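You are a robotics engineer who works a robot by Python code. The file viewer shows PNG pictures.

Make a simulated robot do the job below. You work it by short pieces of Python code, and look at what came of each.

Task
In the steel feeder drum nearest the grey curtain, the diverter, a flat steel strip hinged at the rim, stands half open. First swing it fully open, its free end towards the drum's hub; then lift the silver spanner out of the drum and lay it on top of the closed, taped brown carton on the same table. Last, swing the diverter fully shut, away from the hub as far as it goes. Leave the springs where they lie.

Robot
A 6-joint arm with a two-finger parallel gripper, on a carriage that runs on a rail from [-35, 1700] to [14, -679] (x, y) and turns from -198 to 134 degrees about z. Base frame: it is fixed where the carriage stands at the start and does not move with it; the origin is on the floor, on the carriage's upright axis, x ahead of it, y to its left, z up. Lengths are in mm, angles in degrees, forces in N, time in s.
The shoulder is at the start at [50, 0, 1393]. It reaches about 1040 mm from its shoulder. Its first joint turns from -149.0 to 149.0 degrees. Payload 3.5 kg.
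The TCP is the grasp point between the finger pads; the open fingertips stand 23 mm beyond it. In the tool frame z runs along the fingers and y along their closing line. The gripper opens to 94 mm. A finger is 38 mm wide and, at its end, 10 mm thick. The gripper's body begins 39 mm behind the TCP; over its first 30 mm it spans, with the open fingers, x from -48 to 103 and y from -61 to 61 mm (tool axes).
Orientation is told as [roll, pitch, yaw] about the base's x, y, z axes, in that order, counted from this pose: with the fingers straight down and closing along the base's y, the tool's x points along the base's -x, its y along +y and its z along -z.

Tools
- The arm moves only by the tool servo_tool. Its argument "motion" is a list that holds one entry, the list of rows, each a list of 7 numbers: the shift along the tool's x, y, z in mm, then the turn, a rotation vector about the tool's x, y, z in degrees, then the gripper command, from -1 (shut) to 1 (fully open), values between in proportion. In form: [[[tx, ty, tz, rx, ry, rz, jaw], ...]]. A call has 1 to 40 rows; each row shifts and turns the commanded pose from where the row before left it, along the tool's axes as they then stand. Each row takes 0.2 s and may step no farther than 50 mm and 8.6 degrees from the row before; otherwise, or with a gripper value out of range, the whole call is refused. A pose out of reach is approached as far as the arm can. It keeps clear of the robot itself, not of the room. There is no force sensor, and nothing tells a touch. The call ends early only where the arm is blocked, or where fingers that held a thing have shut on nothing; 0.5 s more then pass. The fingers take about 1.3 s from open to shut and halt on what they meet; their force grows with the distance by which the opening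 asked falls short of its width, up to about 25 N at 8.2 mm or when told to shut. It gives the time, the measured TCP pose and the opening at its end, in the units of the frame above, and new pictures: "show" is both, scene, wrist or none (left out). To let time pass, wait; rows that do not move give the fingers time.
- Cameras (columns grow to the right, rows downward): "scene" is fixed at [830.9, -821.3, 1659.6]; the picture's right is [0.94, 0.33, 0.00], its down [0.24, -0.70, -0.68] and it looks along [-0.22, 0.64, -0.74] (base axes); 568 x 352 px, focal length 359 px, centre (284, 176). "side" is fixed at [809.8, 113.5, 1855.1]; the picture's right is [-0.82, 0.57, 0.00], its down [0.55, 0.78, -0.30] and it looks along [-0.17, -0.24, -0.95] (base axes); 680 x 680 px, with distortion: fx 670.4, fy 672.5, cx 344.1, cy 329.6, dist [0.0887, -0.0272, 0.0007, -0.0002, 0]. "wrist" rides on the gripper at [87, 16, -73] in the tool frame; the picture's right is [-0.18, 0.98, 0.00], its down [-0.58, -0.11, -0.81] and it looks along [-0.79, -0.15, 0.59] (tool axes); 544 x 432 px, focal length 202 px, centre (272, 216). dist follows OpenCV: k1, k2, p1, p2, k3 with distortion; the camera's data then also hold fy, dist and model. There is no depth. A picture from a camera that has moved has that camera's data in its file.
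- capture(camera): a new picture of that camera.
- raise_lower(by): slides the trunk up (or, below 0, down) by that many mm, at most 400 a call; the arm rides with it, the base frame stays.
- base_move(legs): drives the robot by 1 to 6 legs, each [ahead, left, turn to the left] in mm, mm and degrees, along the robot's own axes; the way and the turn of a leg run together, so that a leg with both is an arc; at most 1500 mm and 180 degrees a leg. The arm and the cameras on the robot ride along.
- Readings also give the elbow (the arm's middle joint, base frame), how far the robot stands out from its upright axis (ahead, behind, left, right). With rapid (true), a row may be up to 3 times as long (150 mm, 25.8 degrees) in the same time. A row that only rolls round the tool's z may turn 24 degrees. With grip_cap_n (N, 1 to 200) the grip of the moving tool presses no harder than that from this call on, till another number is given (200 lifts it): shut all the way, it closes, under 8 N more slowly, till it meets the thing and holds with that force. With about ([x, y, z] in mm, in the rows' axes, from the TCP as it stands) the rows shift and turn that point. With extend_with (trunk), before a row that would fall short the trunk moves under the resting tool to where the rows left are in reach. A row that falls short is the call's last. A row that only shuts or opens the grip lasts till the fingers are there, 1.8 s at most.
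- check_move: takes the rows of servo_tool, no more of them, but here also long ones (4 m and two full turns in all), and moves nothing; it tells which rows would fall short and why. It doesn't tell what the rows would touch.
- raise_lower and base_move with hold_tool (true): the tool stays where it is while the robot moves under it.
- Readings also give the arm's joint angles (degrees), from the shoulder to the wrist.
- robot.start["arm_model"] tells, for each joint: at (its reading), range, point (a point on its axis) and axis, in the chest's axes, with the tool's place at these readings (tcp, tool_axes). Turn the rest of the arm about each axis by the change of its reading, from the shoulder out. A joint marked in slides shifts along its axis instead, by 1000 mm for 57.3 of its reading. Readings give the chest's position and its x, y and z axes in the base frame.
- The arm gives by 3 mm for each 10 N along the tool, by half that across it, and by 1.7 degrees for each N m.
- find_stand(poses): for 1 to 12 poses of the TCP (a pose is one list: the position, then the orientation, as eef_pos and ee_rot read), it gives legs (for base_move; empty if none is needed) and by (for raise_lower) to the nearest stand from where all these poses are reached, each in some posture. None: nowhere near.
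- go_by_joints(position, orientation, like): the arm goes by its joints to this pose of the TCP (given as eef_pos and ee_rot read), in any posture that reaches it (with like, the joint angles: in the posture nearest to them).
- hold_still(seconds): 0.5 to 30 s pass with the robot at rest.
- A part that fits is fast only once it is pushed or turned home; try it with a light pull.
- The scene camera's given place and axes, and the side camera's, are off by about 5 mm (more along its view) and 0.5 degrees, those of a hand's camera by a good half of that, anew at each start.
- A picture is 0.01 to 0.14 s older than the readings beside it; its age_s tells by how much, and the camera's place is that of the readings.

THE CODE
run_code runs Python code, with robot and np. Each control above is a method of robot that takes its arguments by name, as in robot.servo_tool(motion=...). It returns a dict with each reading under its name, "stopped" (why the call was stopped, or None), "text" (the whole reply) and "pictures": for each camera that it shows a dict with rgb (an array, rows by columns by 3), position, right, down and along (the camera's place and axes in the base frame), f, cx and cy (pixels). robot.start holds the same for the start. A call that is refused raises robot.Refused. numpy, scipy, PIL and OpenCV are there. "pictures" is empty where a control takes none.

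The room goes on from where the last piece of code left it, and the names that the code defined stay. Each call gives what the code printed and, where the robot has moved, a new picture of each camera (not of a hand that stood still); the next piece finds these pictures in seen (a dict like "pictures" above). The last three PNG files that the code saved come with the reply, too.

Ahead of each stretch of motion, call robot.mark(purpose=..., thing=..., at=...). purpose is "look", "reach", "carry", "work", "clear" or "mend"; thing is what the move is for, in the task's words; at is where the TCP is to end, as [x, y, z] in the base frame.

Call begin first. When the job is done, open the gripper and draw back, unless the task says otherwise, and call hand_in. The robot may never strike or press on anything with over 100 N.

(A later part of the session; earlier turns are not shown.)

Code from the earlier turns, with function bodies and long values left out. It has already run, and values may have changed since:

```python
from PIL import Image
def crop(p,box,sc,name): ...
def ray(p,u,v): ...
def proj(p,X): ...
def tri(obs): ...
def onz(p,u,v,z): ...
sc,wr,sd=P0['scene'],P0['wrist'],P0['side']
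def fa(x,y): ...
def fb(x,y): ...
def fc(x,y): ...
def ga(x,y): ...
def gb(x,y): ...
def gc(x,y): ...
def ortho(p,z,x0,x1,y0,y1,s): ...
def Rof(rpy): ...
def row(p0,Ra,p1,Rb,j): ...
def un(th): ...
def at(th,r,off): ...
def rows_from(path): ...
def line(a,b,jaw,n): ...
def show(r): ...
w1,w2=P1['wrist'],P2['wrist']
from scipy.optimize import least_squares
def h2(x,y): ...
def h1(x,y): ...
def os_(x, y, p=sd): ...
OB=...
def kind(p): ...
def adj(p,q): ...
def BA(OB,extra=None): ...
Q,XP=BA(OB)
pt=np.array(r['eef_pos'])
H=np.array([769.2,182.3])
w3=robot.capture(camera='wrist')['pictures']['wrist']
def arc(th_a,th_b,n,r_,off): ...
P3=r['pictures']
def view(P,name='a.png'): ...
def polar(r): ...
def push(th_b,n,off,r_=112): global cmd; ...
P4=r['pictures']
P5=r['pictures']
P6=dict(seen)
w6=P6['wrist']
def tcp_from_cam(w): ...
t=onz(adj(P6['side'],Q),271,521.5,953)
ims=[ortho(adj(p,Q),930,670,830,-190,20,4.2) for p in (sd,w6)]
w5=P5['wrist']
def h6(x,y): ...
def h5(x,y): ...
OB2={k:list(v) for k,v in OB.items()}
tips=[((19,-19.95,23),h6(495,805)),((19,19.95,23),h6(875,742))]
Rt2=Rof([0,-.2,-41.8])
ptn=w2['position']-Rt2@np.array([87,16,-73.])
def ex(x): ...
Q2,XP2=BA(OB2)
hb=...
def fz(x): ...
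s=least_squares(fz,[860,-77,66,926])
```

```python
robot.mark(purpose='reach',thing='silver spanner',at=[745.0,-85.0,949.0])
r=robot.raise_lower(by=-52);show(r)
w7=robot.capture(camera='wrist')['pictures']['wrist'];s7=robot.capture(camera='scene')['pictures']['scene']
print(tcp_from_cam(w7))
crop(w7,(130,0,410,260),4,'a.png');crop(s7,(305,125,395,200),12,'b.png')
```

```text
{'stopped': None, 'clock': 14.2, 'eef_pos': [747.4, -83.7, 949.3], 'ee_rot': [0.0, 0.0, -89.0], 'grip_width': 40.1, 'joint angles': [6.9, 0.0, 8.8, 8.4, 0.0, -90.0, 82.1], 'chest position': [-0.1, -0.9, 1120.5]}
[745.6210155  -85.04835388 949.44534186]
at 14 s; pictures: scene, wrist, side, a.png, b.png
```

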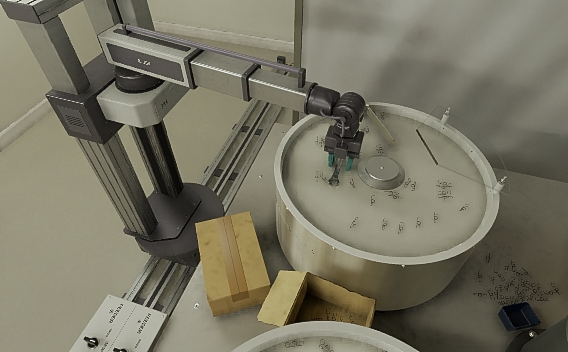

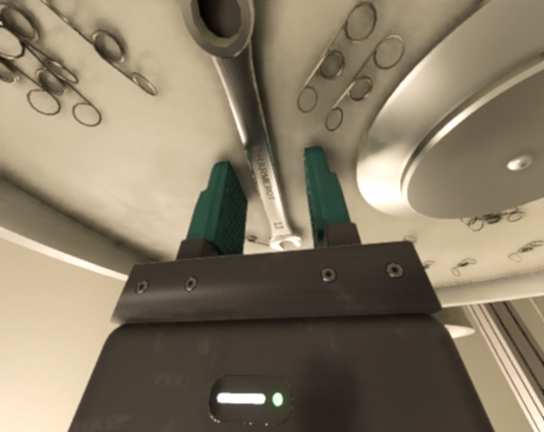

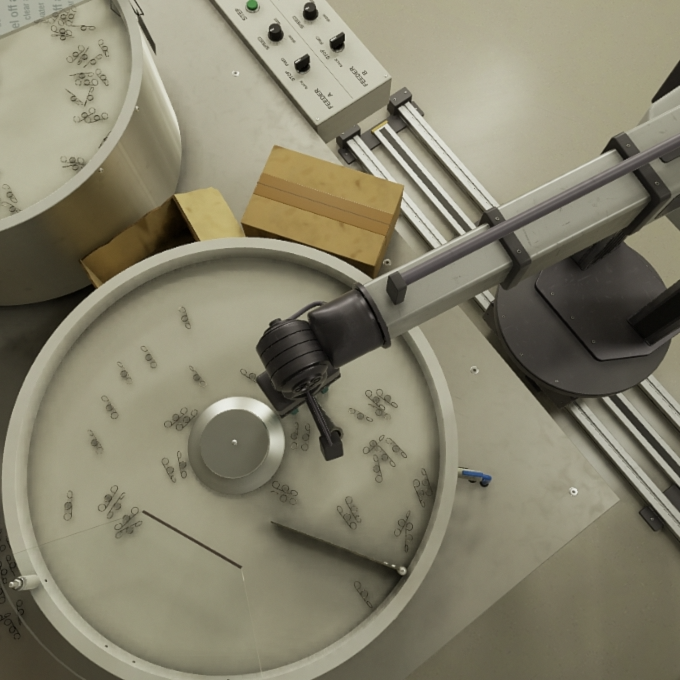

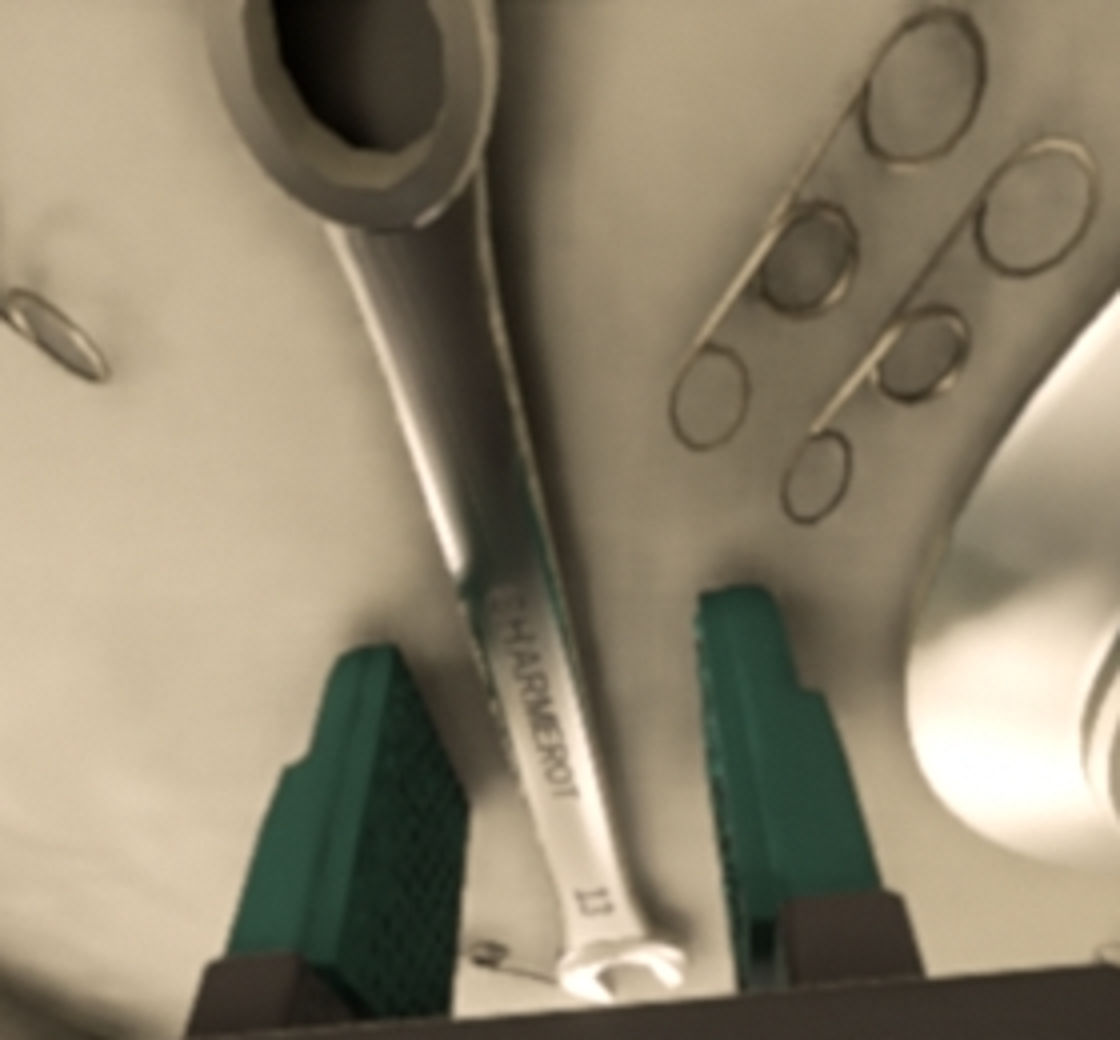

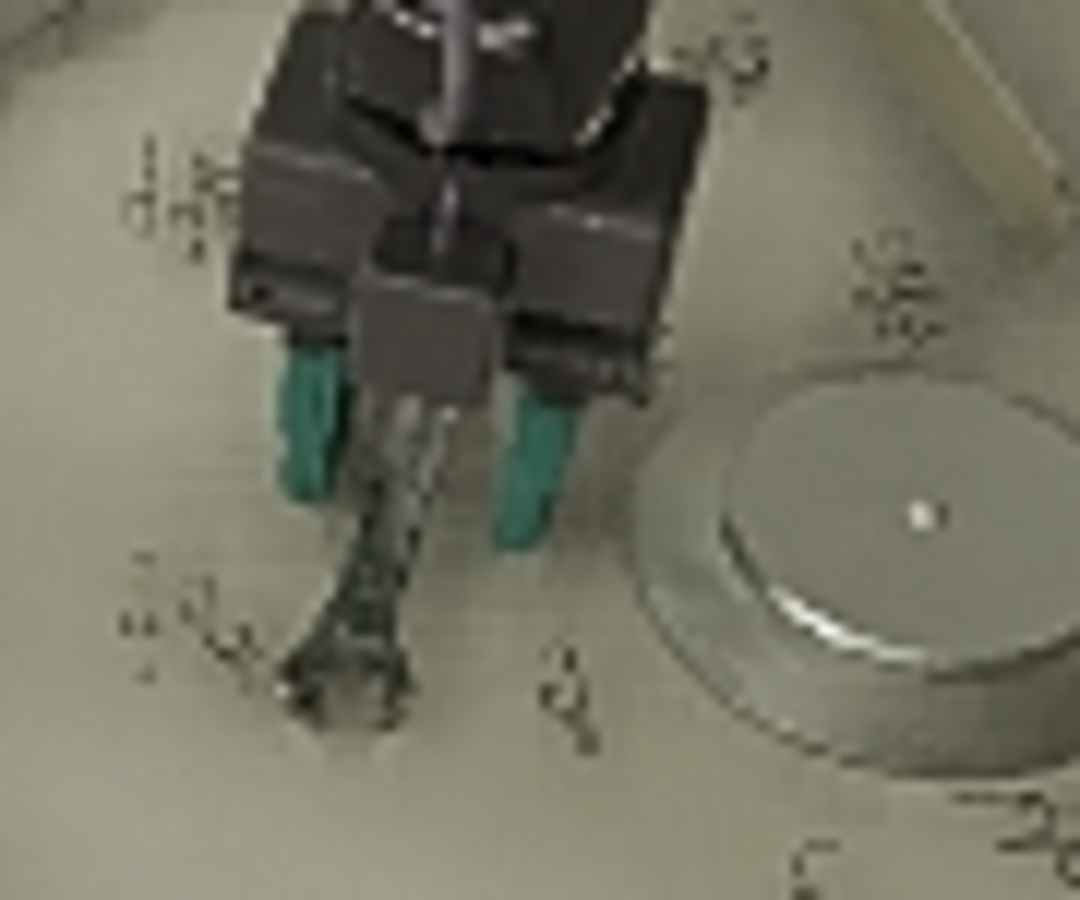

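```python
def h7(x,y):return(w7,130+x/4-.5,y/4-.5)
w7b=dict(w6);w7b['position']=w6['position']-[0,0,52]
t7=tcp_from_cam(w7b)
for nm,a,b in [('T',(708,750),(567,795)),('C',(648,492),(503,587)),('13',(735,893),(593,902)),('s8',(920,143),(808,259)),('s9',(1030,241),(922,354)),('s11',(835,283),(710,397))]:
    X,e=tri([h6(*a),(w7b,*h7(*b)[1:])]);print(nm,(X-t7+[0,0,23]).round(1),e)
```

```text
T [-2.6 -9.2  8.4] [array([0.1, 0. ]), array([-0.1,  0. ])]
C [-3.6 30.7  8.3] [array([-0.,  0.]), array([0., 0.])]
13 [ -2.8 -39.9   9.3] [array([0.1, 0. ]), array([-0.1,  0. ])]
s8 [31.7 58.9  7. ] [array([ 0.3, -0.2]), array([-0.3,  0.3])]
s9 [43.8 48.3  5.9] [array([ 0.2, -0.2]), array([-0.2,  0.2])]
s11 [22.2 48.7  7.9] [array([ 0.5, -0.2]), array([-0.6,  0.3])]
at 14 s; pictures: none, as the robot has not moved
```

```python
r=robot.servo_tool(motion=[[[0,0,0,0,0,0,-1]]],show='wrist');show(r);w8=r['pictures']['wrist'];zg=r['eef_pos'][2]
crop(w8,(130,0,410,260),3,'a.png')
assert 7<r['grip_width']<18
robot.mark(purpose='carry',thing='silver spanner',at=[745.0,-85.0,1015.0])
r=robot.raise_lower(by=66);show(r)
w9=robot.capture(camera='wrist')['pictures']['wrist'];crop(w9,(130,0,410,260),3,'b.png')
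```

```text
{'stopped': 'stopped in row 1: the arm was blocked; the commanded pose is now the measured one', 'clock': 15.3, 'eef_pos': [747.2, -83.7, 949.4], 'ee_rot': [0.0, 0.0, -89.1], 'grip_width': 13.0, 'joint angles': [6.9, 0.0, 8.8, 8.4, 0.0, -90.0, 82.2], 'chest position': [-0.1, -0.9, 1120.5]}
{'stopped': None, 'clock': 16.6, 'eef_pos': [744.9, -82.9, 1013.9], 'ee_rot': [0.0, 0.0, -89.1], 'grip_width': 14.4, 'joint angles': [6.9, 0.0, 8.8, 8.4, 0.0, -90.0, 82.3], 'chest position': [1.0, -0.1, 1187.0]}
at 17 s; pictures: scene, wrist, side, a.png, b.png
```

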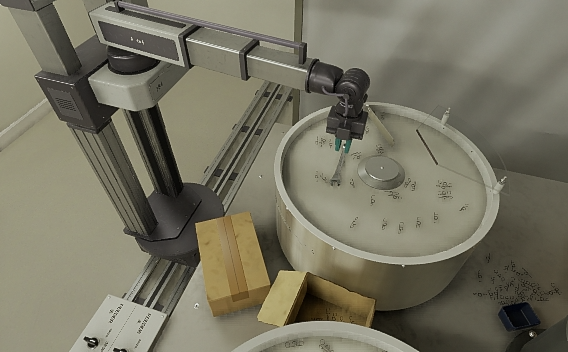

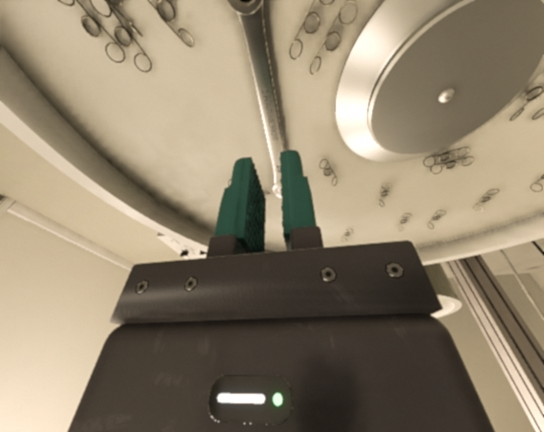

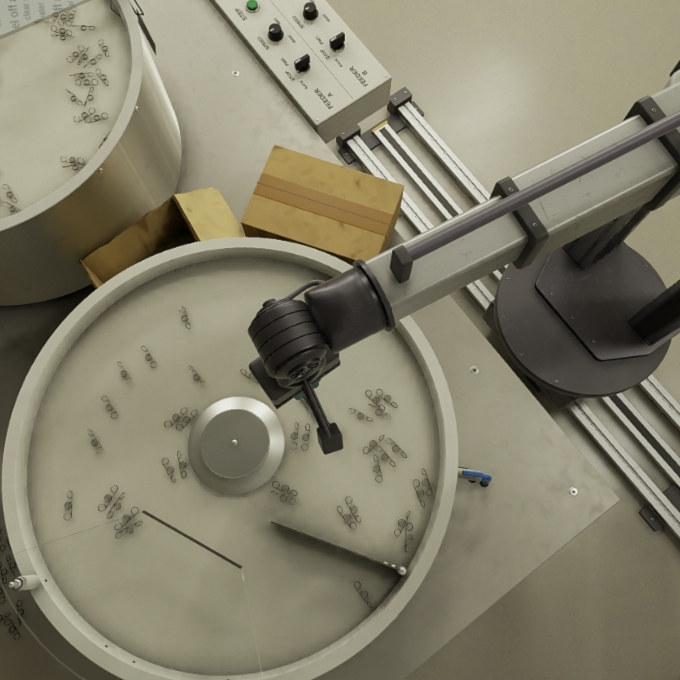

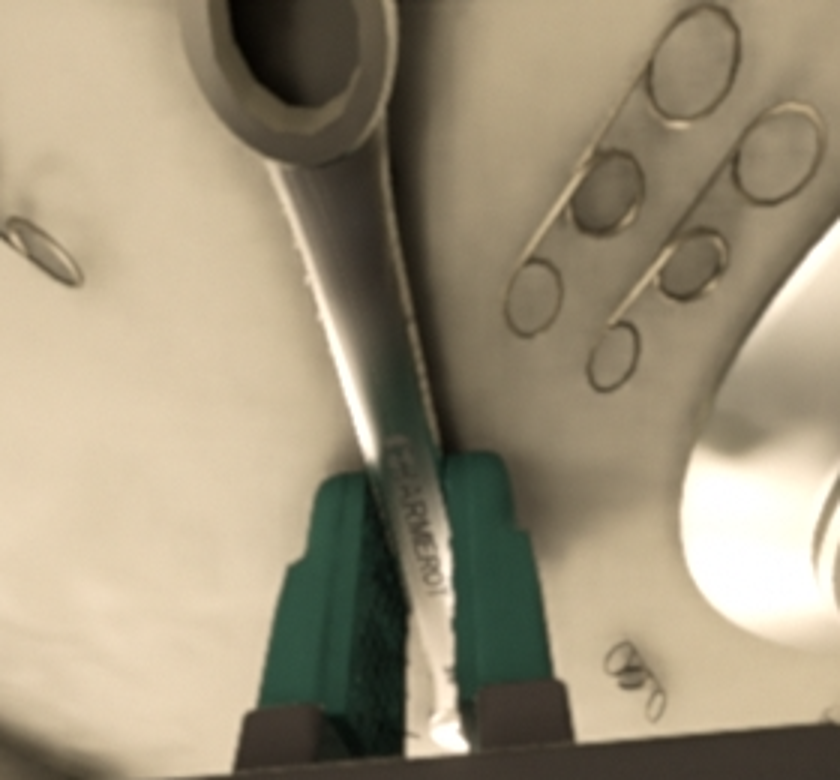

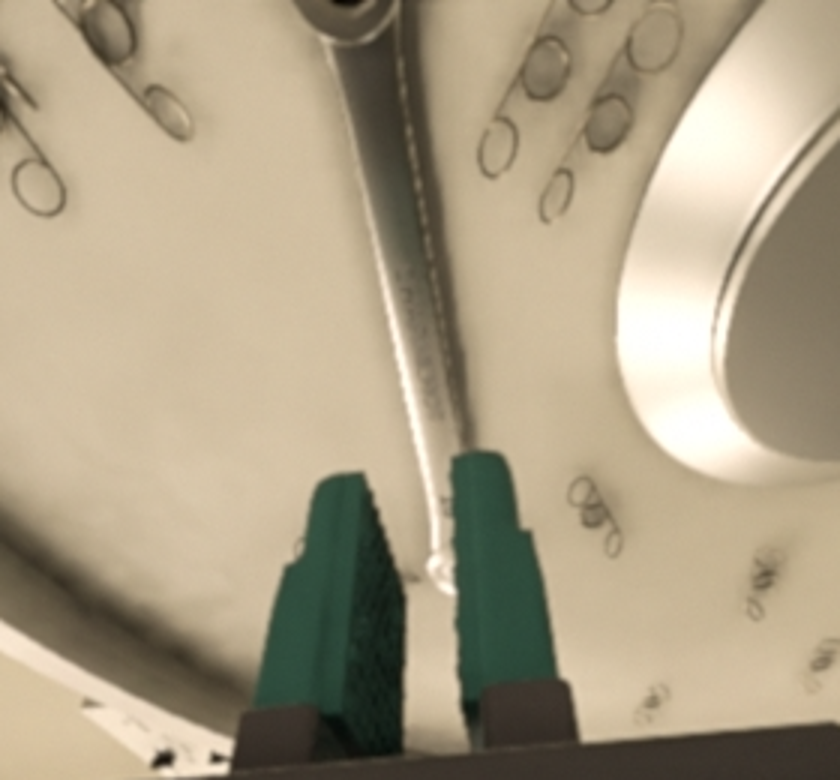

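```python
print(tcp_from_cam(w9))
robot.mark(purpose='mend',thing='silver spanner',at=[745.0,-84.0,951.0])
r=robot.servo_tool(motion=[[[0,0,0,0,0,0,-0.4]]]);show(r)
r=robot.raise_lower(by=-63.5);show(r)
assert r['stopped'] is None
r=robot.servo_tool(motion=[[[0,0,0,0,0,0,-1]]],show='wrist');show(r);w8b=r['pictures']['wrist'];zg=r['eef_pos'][2]
print(r['text']);print(tcp_from_cam(w8b))
crop(w8b,(130,0,410,260),3,'a.png')
```

```text
[ 745.92571355  -83.78998699 1013.98929347]
{'stopped': None, 'clock': 17.4, 'eef_pos': [745.3, -84.5, 1015.2], 'ee_rot': [0.0, 0.0, -89.1], 'grip_width': 28.3, 'joint angles': [6.9, 0.0, 8.8, 8.4, 0.0, -90.0, 82.3], 'chest position': [1.0, -0.1, 1187.5]}
{'stopped': None, 'clock': 18.7, 'eef_pos': [746.2, -83.8, 950.7], 'ee_rot': [0.0, 0.0, -89.1], 'grip_width': 28.3, 'joint angles': [6.9, 0.0, 8.8, 8.4, 0.0, -90.0, 82.3], 'chest position': [0.3, -0.2, 1123.4]}
{'stopped': None, 'clock': 19.7, 'eef_pos': [746.2, -83.8, 950.7], 'ee_rot': [0.0, 0.0, -89.1], 'grip_width': 13.3, 'joint angles': [6.9, 0.0, 8.8, 8.4, 0.0, -90.0, 82.3], 'chest position': [0.4, -0.2, 1123.4]}
clock: 19.7
eef_pos: [746.2, -83.8, 950.7]
ee_rot: [0.0, 0.0, -89.1]
grip_width: 13.3
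joint angles: [6.9, 0.0, 8.8, 8.4, 0.0, -90.0, 82.3]
elbow: [647.9, -69.4, 1123.9]
joints allow a turn about the tool's z of: [90.0, -250.0]
trunk travel left (down, up): [-648.0, 322.0]
robot x, y, heading: [-4.3, 2.4, 0.1]
stands out: [794.0, 219.0, 1913.0, 892.0]
chest position: [0.4, -0.2, 1123.4]
chest axes: [[1.0, 0.0, 0.0], [0.0, 1.0, 0.0], [0.0, 0.0, 1.0]]
[745.34602829 -85.32791744 952.7801724 ]
at 20 s; pictures: scene, wrist, side, a.png
```

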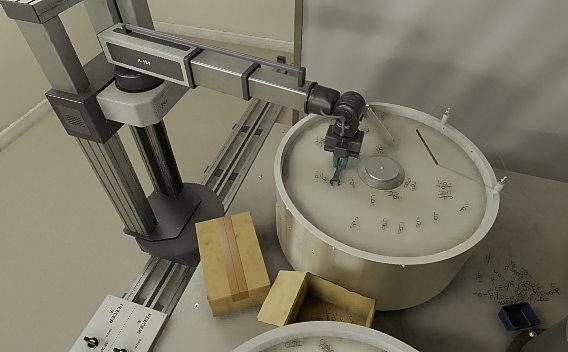

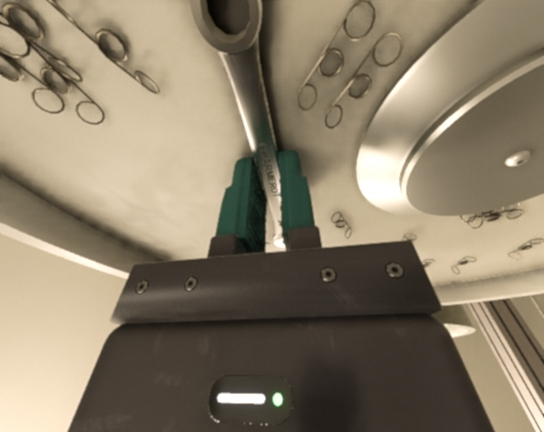

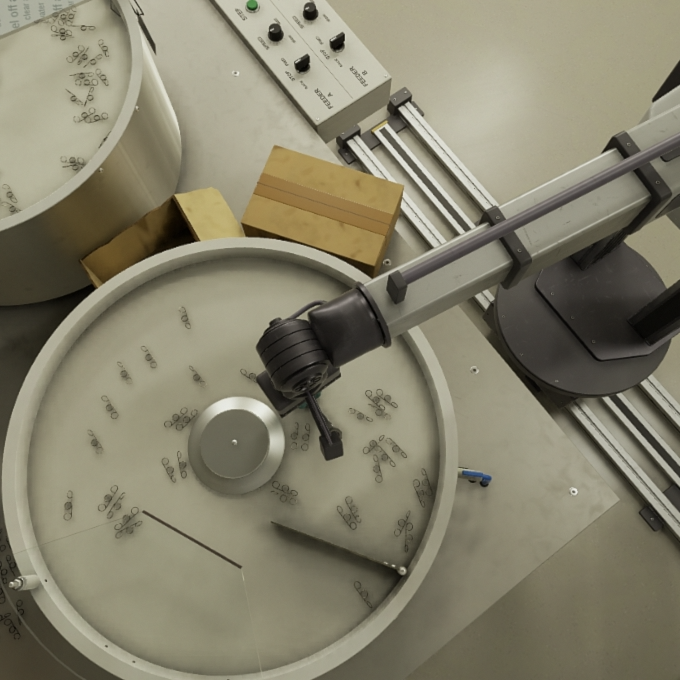

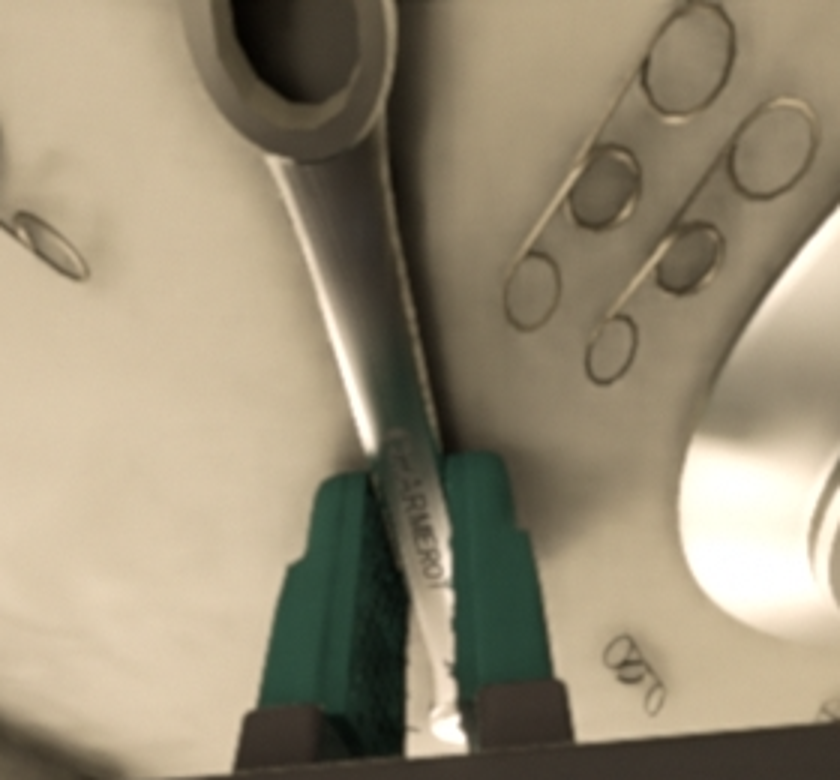

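```python
robot.mark(purpose='carry',thing='silver spanner',at=[746.0,-84.0,1016.0])
r=robot.raise_lower(by=65);show(r)
w9=robot.capture(camera='wrist')['pictures']['wrist'];crop(w9,(130,0,410,260),3,'b.png')
```

```text
{'stopped': None, 'clock': 21.1, 'eef_pos': [745.7, -84.5, 1016.9], 'ee_rot': [0.0, 0.0, -89.1], 'grip_width': 13.3, 'joint angles': [6.9, 0.0, 8.8, 8.4, 0.0, -90.0, 82.2], 'chest position': [1.3, -1.0, 1188.0]}
at 21 s; pictures: scene, wrist, side, b.png
```

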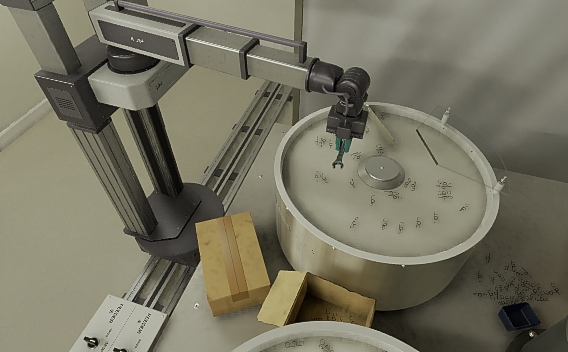

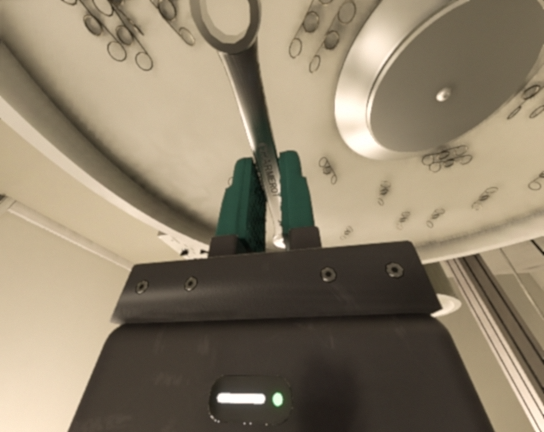

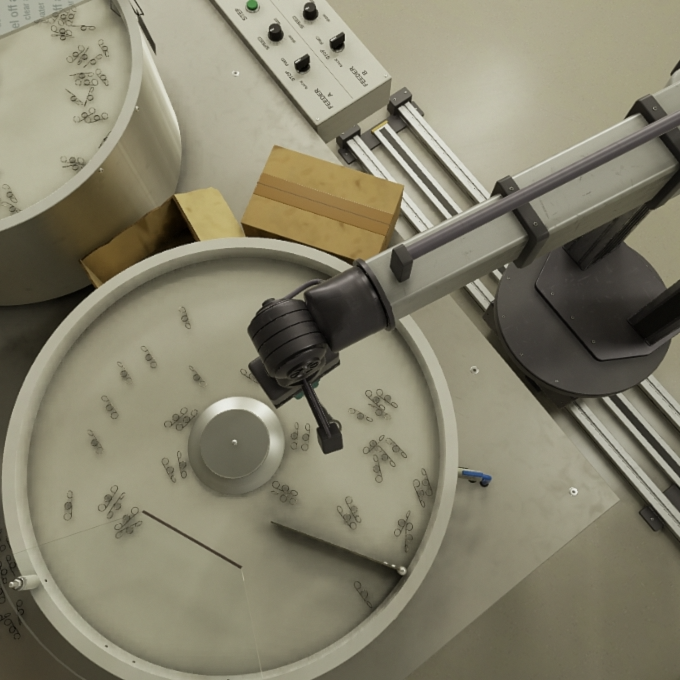

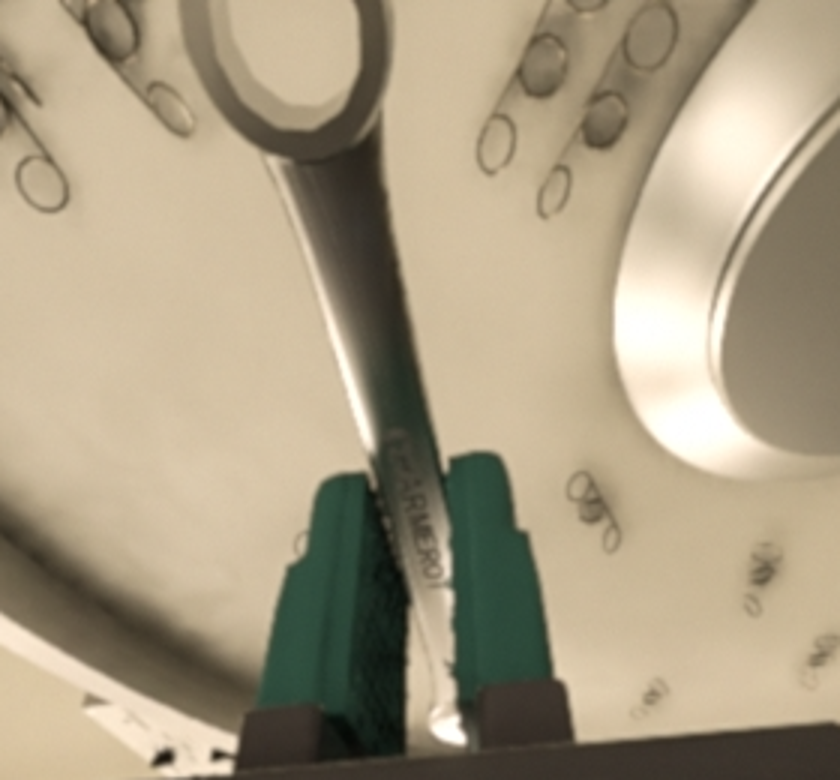

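```python
cur=np.array([745.7,-84.3,-89.1]);tg=[518,-376,-54.5]
rows=rows_from(line(cur,tg,-1,14))
c=robot.check_move(motion=[rows]);print(c['text']);assert 'every row' in c['text']
robot.mark(purpose='carry',thing='silver spanner',at=[518.0,-376.0,810.0])
r=robot.servo_tool(motion=[rows],show='wrist');show(r);w10=r['pictures']['wrist']
assert r['stopped'] is None and r['grip_width']>10 and np.linalg.norm(np.array(r['eef_pos'][:2])-tg[:2])<10
r=robot.raise_lower(by=-175);show(r)
w11=robot.capture(camera='wrist')['pictures']['wrist']
ims=[ortho(adj(p,Q),785,360,680,-540,-210,2) for p in (sd,sc,w10,w11)]
Image.fromarray(np.vstack([np.hstack(ims[:2]),np.hstack(ims[2:])])).save('a.png')
crop(w10,(100,0,440,240),4,'b.png');crop(w11,(100,60,440,280),4,'c.png')
```

```text
every row is in reach
{'stopped': None, 'clock': 24.1, 'eef_pos': [519.1, -375.1, 1017.0], 'ee_rot': [0.1, 0.1, -54.2], 'grip_width': 13.3, 'joint angles': [38.7, 0.0, 6.0, 5.6, 0.2, -90.0, 15.6], 'chest position': [1.2, -1.1, 1188.1]}
{'stopped': None, 'clock': 26.4, 'eef_pos': [519.3, -374.9, 841.4], 'ee_rot': [0.1, 0.0, -54.4], 'grip_width': 13.3, 'joint angles': [38.7, 0.0, 6.0, 5.6, 0.1, -89.9, 15.7], 'chest position': [-1.3, 0.5, 1013.8]}
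at 26 s; pictures: scene, wrist, side, a.png, b.png, c.png
```

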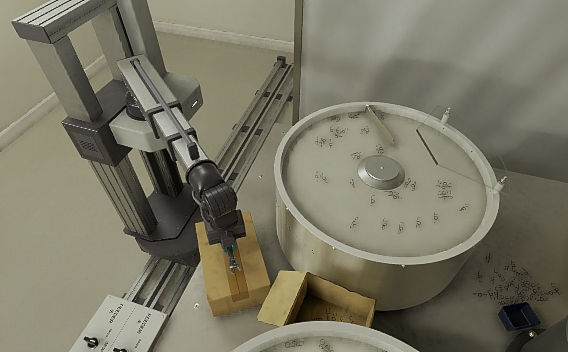

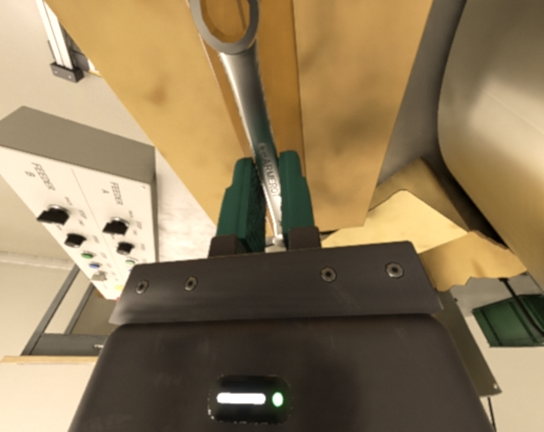

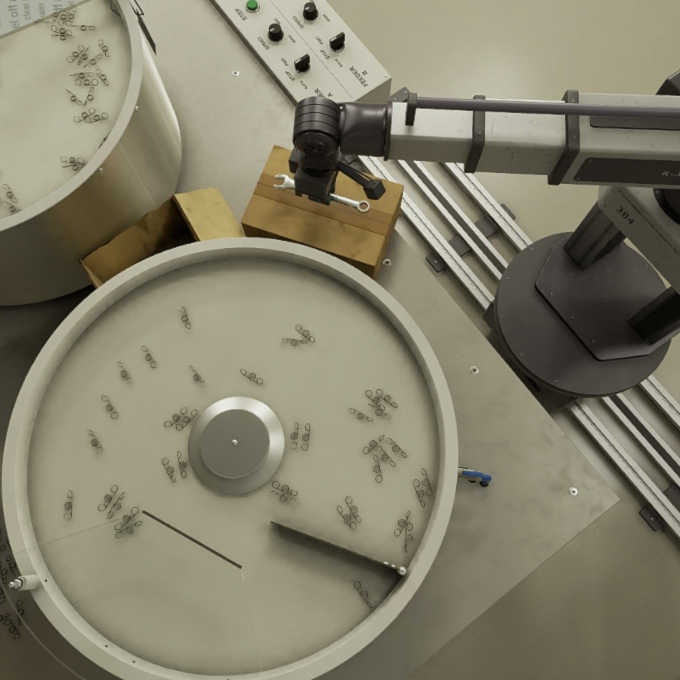

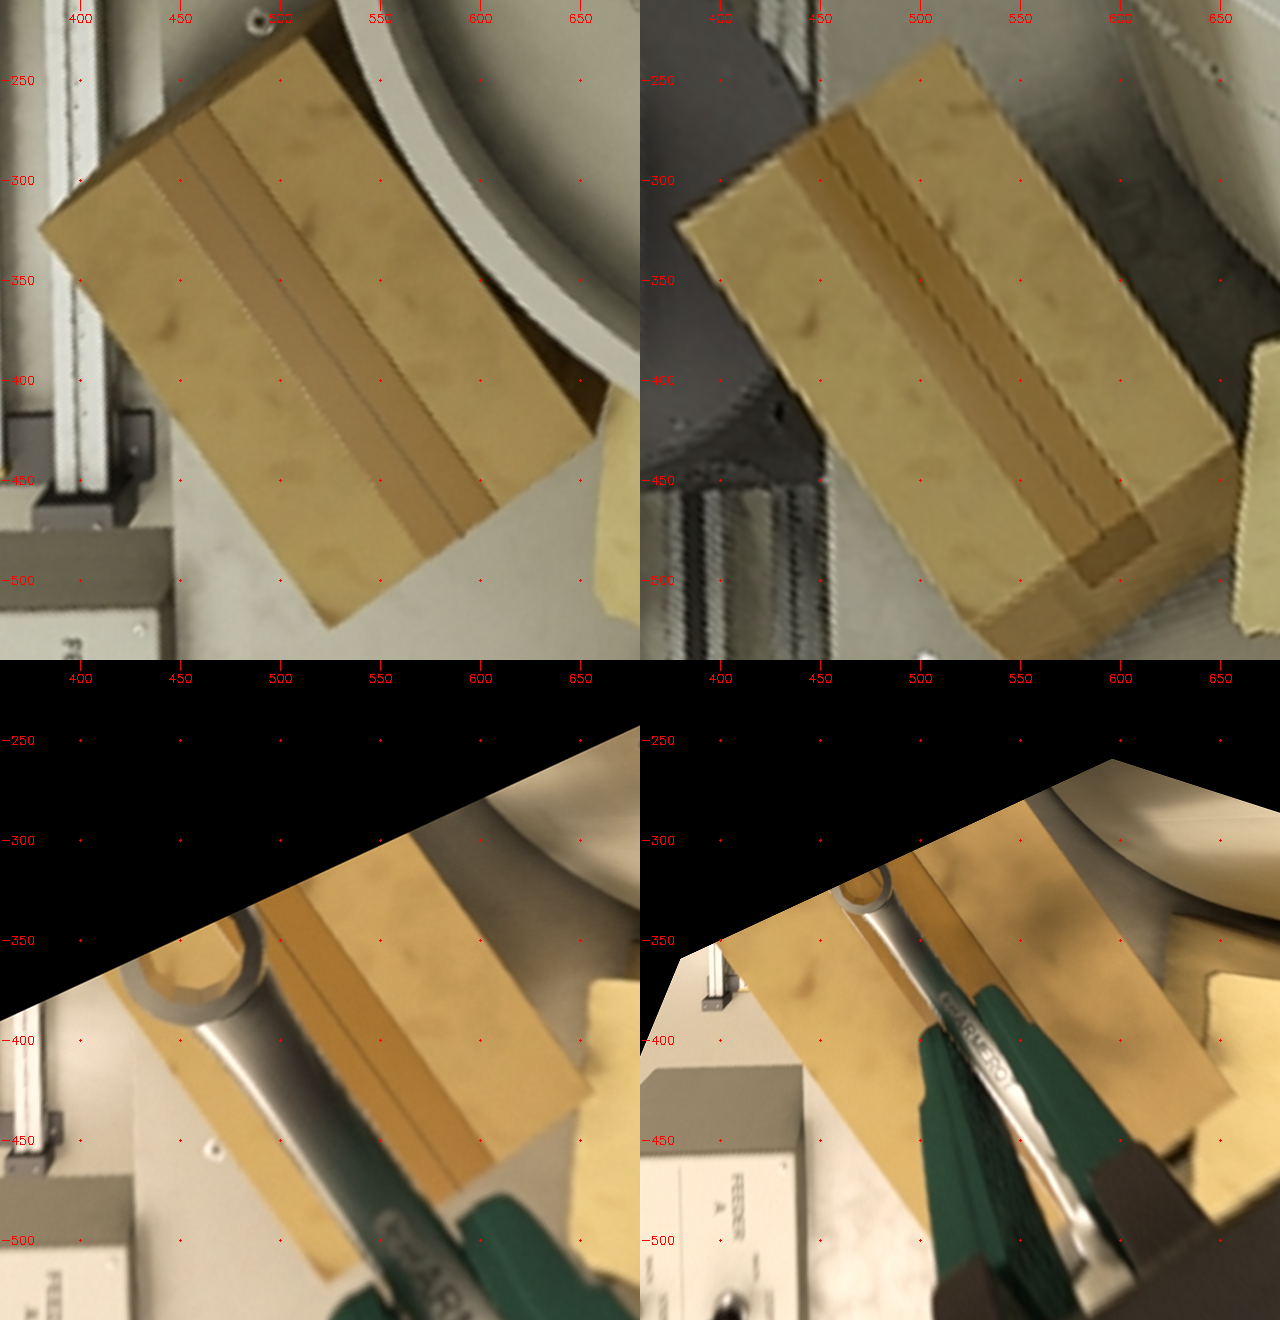

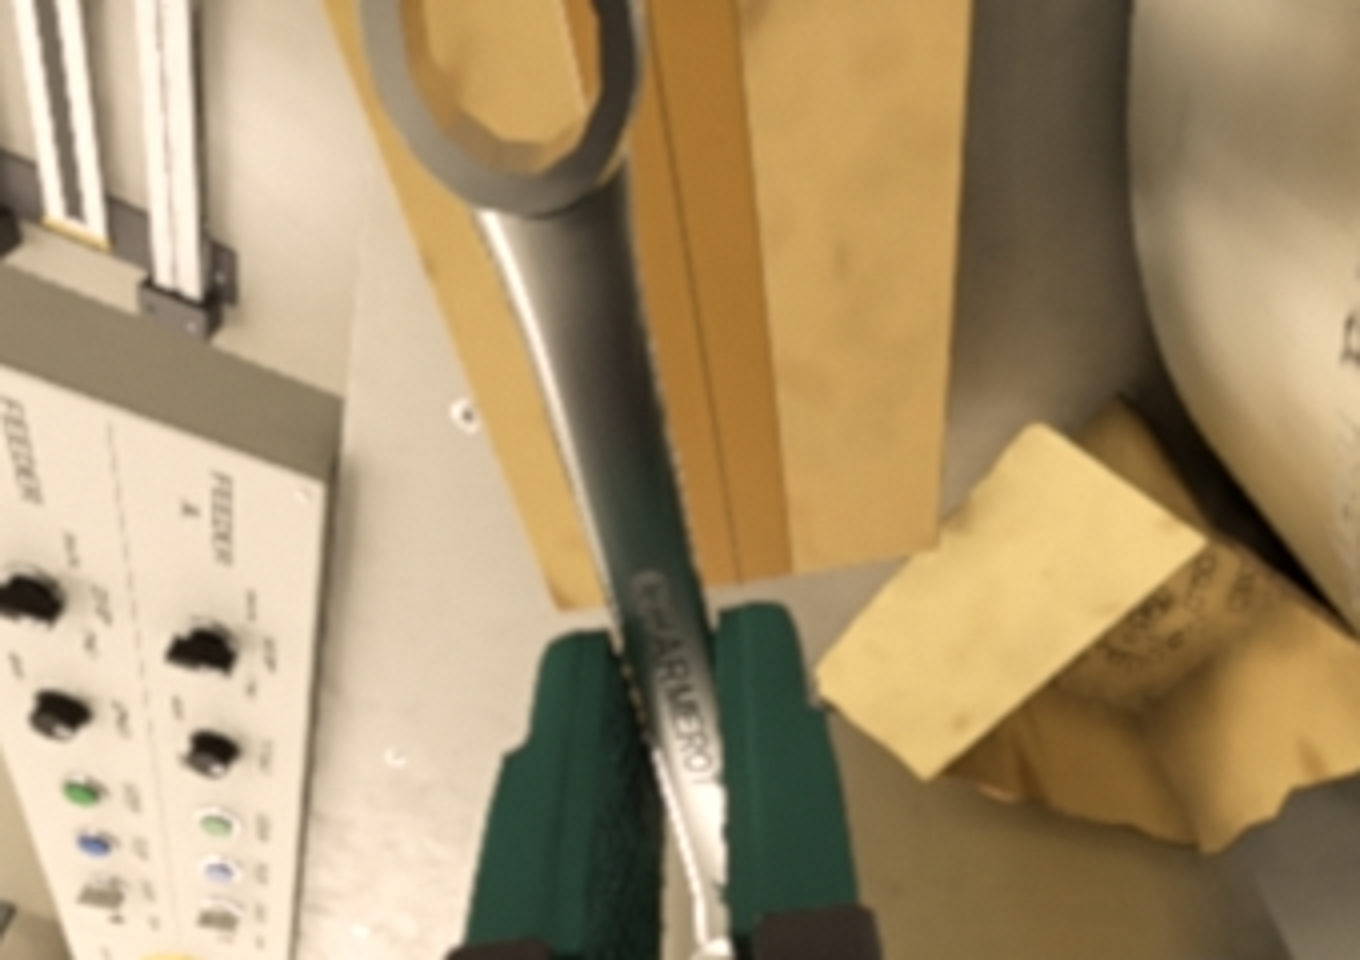

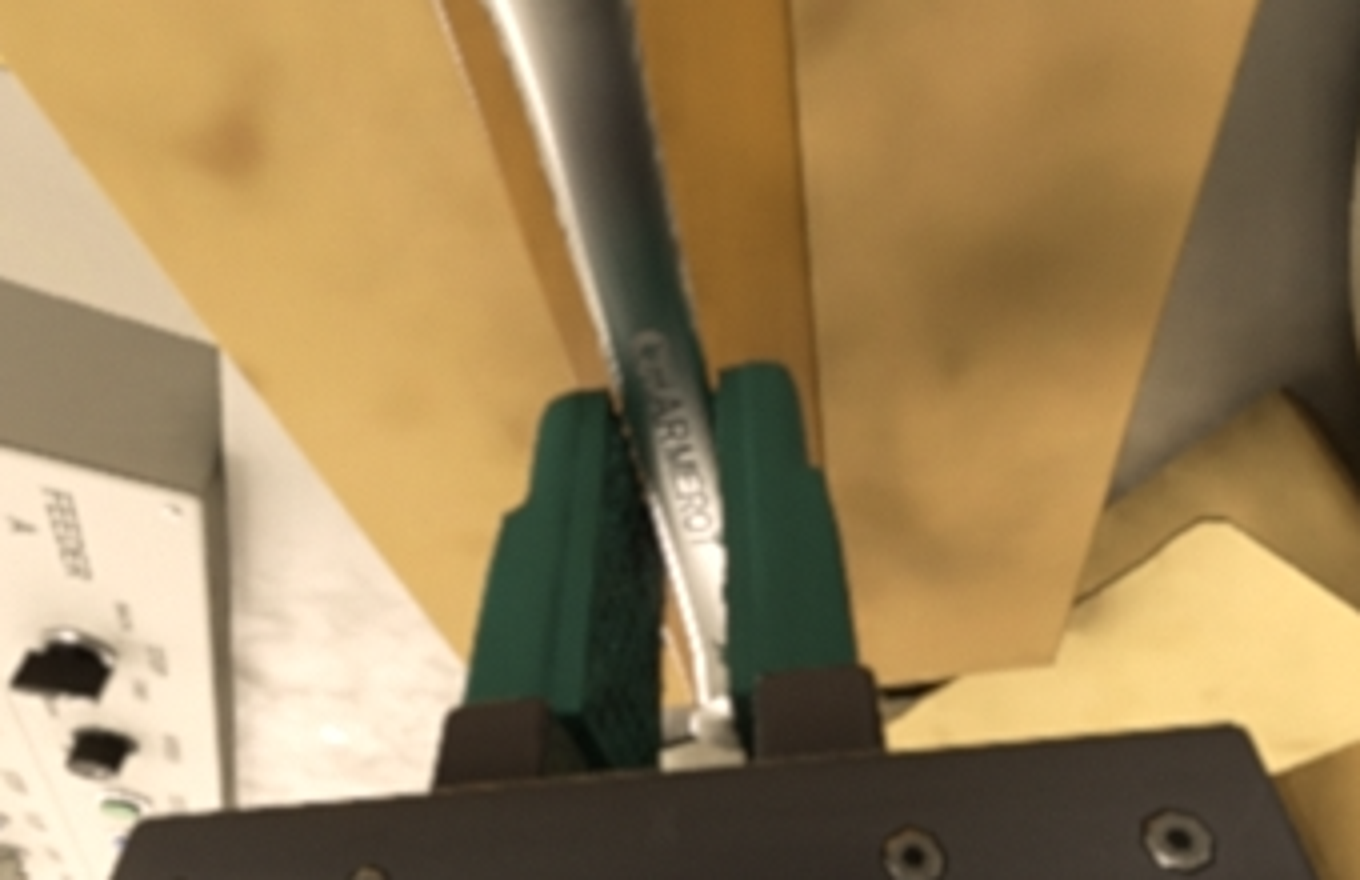

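```python
def k10(x,y):return(w10,100+x/4-.5,y/4-.5)
def k11(x,y):return(w11,100+x/4-.5,60+y/4-.5)
print(tcp_from_cam(w10),tcp_from_cam(w11))
for q in (np.zeros(18),Q,Q2):
    print(tri([(adj(p,q),u,v) for p,u,v in [k10(936,546),k11(1054,662)]]))
    for z in (780,783,786,789):
        out=[]
        for L,Rr in [([k10(328,0),k10(557,608)],[k10(971,0),k10(936,546)]),([k11(10,70),k11(460,665)],[k11(1257,0),k11(1054,662)])]:
            a,b,c,d=[onz(adj(p,q),u,v,z)[:2] for p,u,v in L+Rr]
            t=(b-a)/np.linalg.norm(b-a)+(d-c)/np.linalg.norm(d-c);t/=np.linalg.norm(t)
            out.append(round(float(abs(((c+d)/2-(a+b)/2)@[-t[1],t[0]])),1))
        print(z,out)
```

```text
[ 518.82108124 -376.20188084 1018.82446128] [ 518.67845742 -376.62645792  841.8473374 ]
(array([ 653.7, -424.2,  788.2]), [array([ 0.1, -0. ]), array([-0.2,  0. ])])
780 [167.5, 175.6]
783 [165.9, 171.7]
786 [164.3, 167.8]
789 [162.7, 163.9]
(array([ 654.4, -424.2,  786.9]), [array([ 0.1, -0. ]), array([-0.2,  0. ])])
780 [166.7, 173.7]
783 [165.1, 169.8]
786 [163.5, 165.9]
789 [161.9, 162.0]
(array([ 652.4, -427. ,  787.3]), [array([-0.,  0.]), array([ 0., -0.])])
780 [166.9, 174.2]
783 [165.3, 170.3]
786 [163.7, 166.4]
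789 [162.1, 162.5]
at 26 s; pictures: none, as the robot has not moved
```

```python
robot.mark(purpose='carry',thing='silver spanner',at=[519.0,-375.5,813.0])
r=robot.raise_lower(by=-28.5);show(r)
w12=robot.capture(camera='wrist')['pictures']['wrist']
a=w11['rgb'][0:260,150:390];b=w12['rgb'][0:260,150:390]
Image.fromarray(np.hstack([a,b])).resize((480*3,260*3),Image.BICUBIC).save('a.png')
s=robot.capture(camera='side')['pictures']['side'];crop(s,(235,130,415,280),6,'b.png')
```

```text
{'stopped': None, 'clock': 27.4, 'eef_pos': [518.6, -375.5, 813.7], 'ee_rot': [0.1, 0.0, -54.4], 'grip_width': 13.3, 'joint angles': [38.7, 0.0, 6.0, 5.6, 0.1, -89.9, 15.7], 'chest position': [-0.1, -0.8, 985.6]}
at 27 s; pictures: scene, wrist, side, a.png, b.png
```

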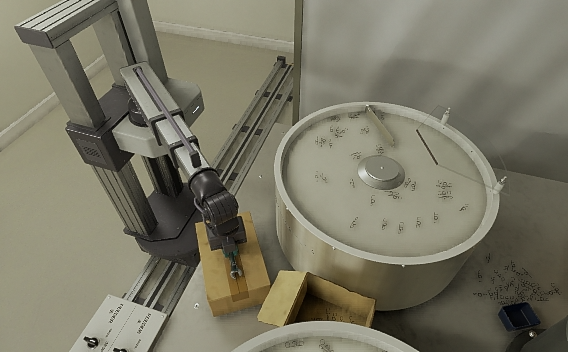

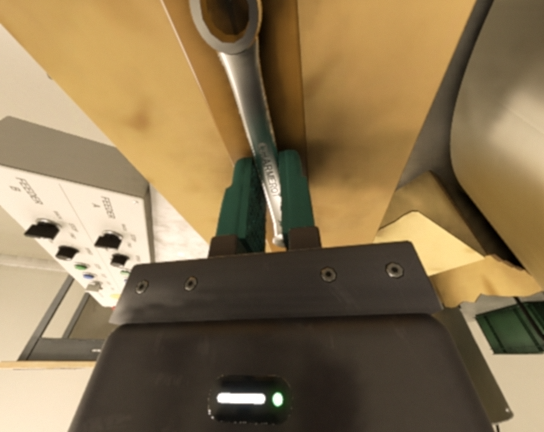

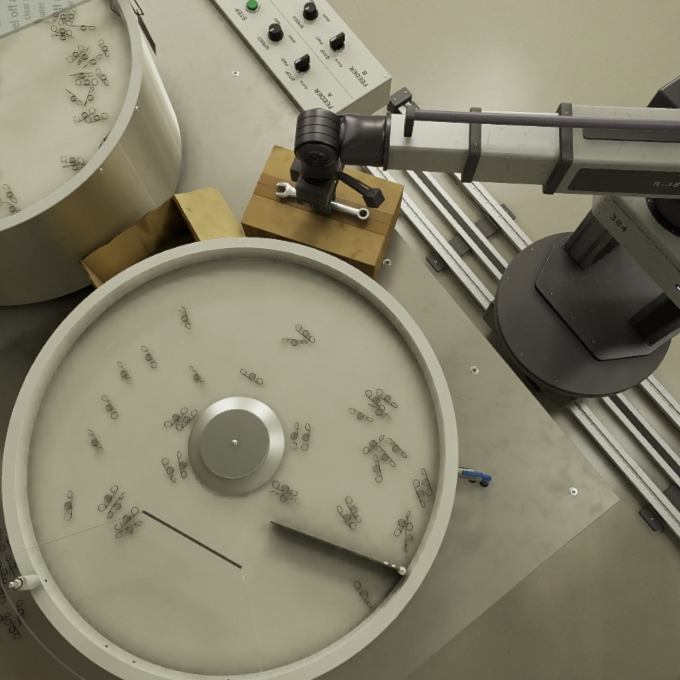

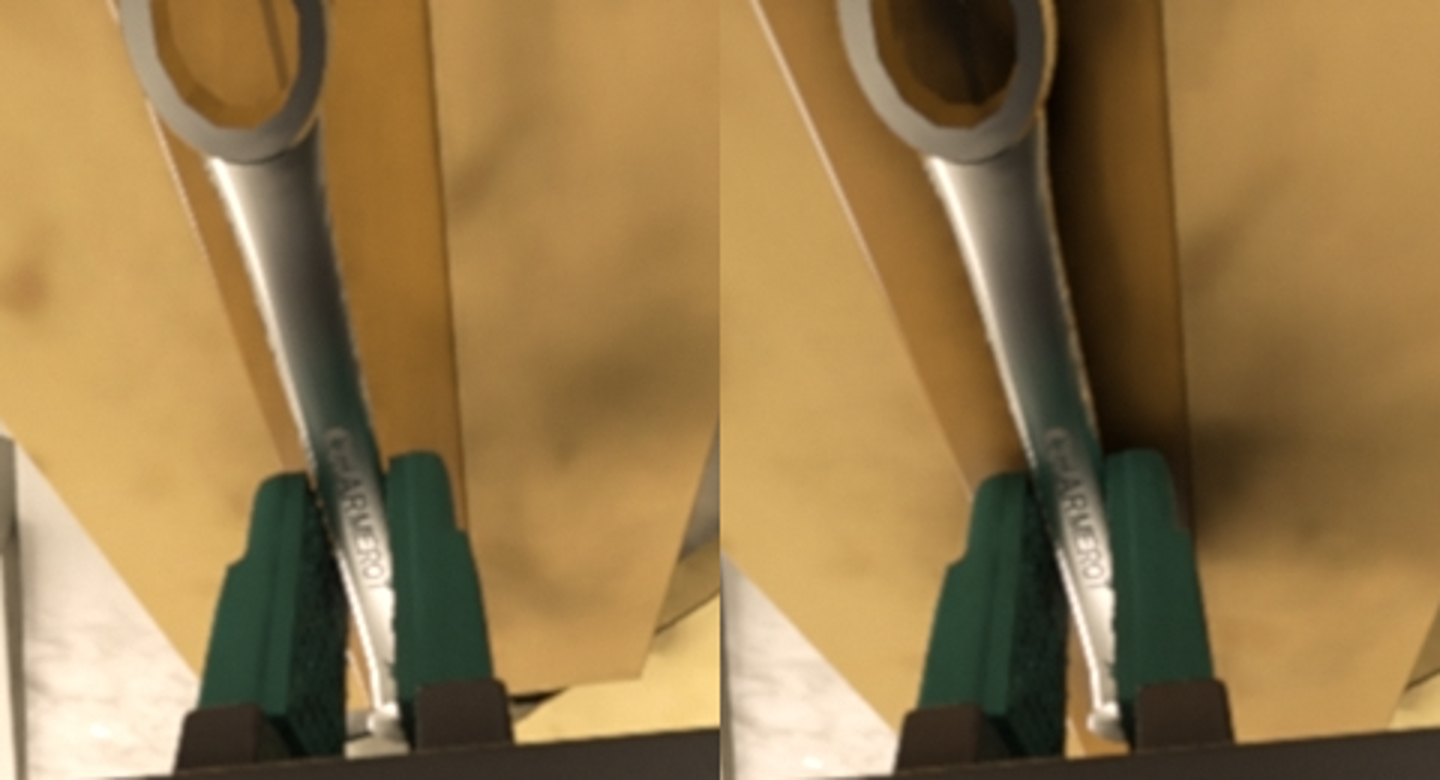

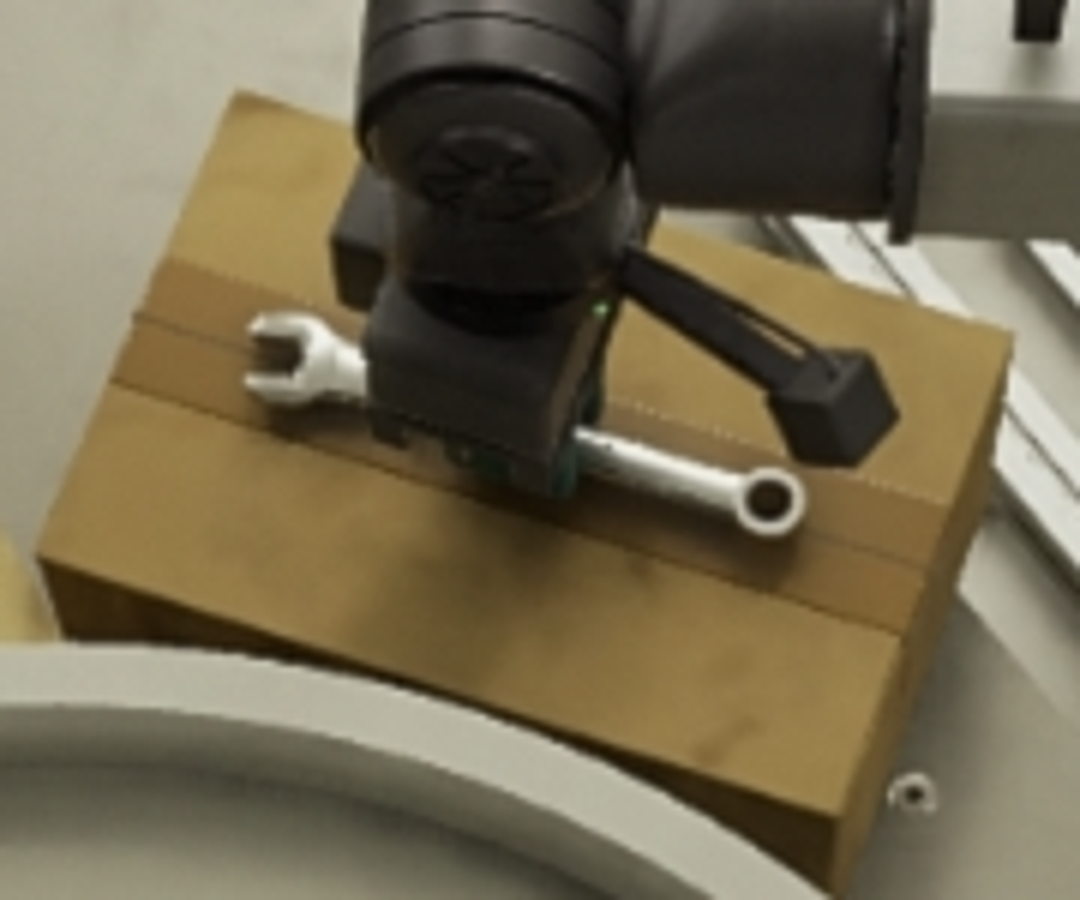

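```python
def edges(p,z):
    im=ortho(adj(p,Q),z,360,680,-540,-210,2).astype(float)
    sat=(im[...,0]-im[...,2])/(im[...,0]+5)
    from scipy.ndimage import map_coordinates,gaussian_filter1d
    u,n=un(-54.3);res=[]
    for s_ in np.arange(-15,21,5):
        e=[]
        for sg in (-1,1):
            ts=np.arange(70,95,.1)*sg;pp=np.array([518,-376])+s_*u+ts[:,None]*n
            v=map_coordinates(sat,[(-210-pp[:,1])*2,(pp[:,0]-360)*2],order=1)
            e.append(ts[np.argmin(gaussian_filter1d(v,8,order=1))])
        res.append(e[1]-e[0])
    return round(float(np.median(res)),1)
for w,zz in ((w10,1016.5),(w11,841.5),(w12,813.2)):
    ww=dict(w);ww['position']=w['position']+[0,0,zz-tcp_from_cam(w)[2]]
    print([edges(ww,z) for z in (783,785,787,789)])
print([edges(sd,z) for z in (783,785,787,789)])
```

```text
[167.6, 166.6, 165.6, 164.6]
[169.6, 167.0, 164.3, 161.7]
[169.5, 166.2, 162.8, 159.5]
[167.5, 167.1, 166.7, 166.5]
at 27 s; pictures: none, as the robot has not moved
```

```python
robot.mark(purpose='carry',thing='silver spanner',at=[519.0,-375.5,810.0])
r=robot.raise_lower(by=-3);show(r)
robot.mark(purpose='clear',thing='silver spanner',at=[519.0,-375.5,1010.0])
r=robot.servo_tool(motion=[[[0,0,0,0,0,0,-0.2]]],show='wrist');show(r);w13=r['pictures']['wrist']
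crop(w13,(130,0,410,260),3,'a.png')
assert r['grip_width']>30
r=robot.raise_lower(by=200);show(r)
```

```text
{'stopped': None, 'clock': 28.0, 'eef_pos': [519.0, -375.3, 810.1], 'ee_rot': [0.2, -0.1, -54.4], 'grip_width': 13.3, 'joint angles': [38.7, 0.0, 5.9, 5.5, 0.1, -89.9, 15.7], 'chest position': [0.1, -0.8, 981.3]}
{'stopped': None, 'clock': 28.8, 'eef_pos': [519.1, -375.3, 810.1], 'ee_rot': [0.1, -0.1, -54.4], 'grip_width': 37.5, 'joint angles': [38.7, 0.0, 5.9, 5.5, 0.1, -89.9, 15.7], 'chest position': [0.2, -0.9, 981.4]}
{'stopped': None, 'clock': 31.4, 'eef_pos': [519.2, -375.3, 1010.6], 'ee_rot': [0.1, -0.1, -54.4], 'grip_width': 37.5, 'joint angles': [38.7, 0.0, 5.9, 5.5, 0.1, -89.9, 15.7], 'chest position': [-0.9, 0.1, 1183.1]}
at 31 s; pictures: scene, wrist, side, a.png
```

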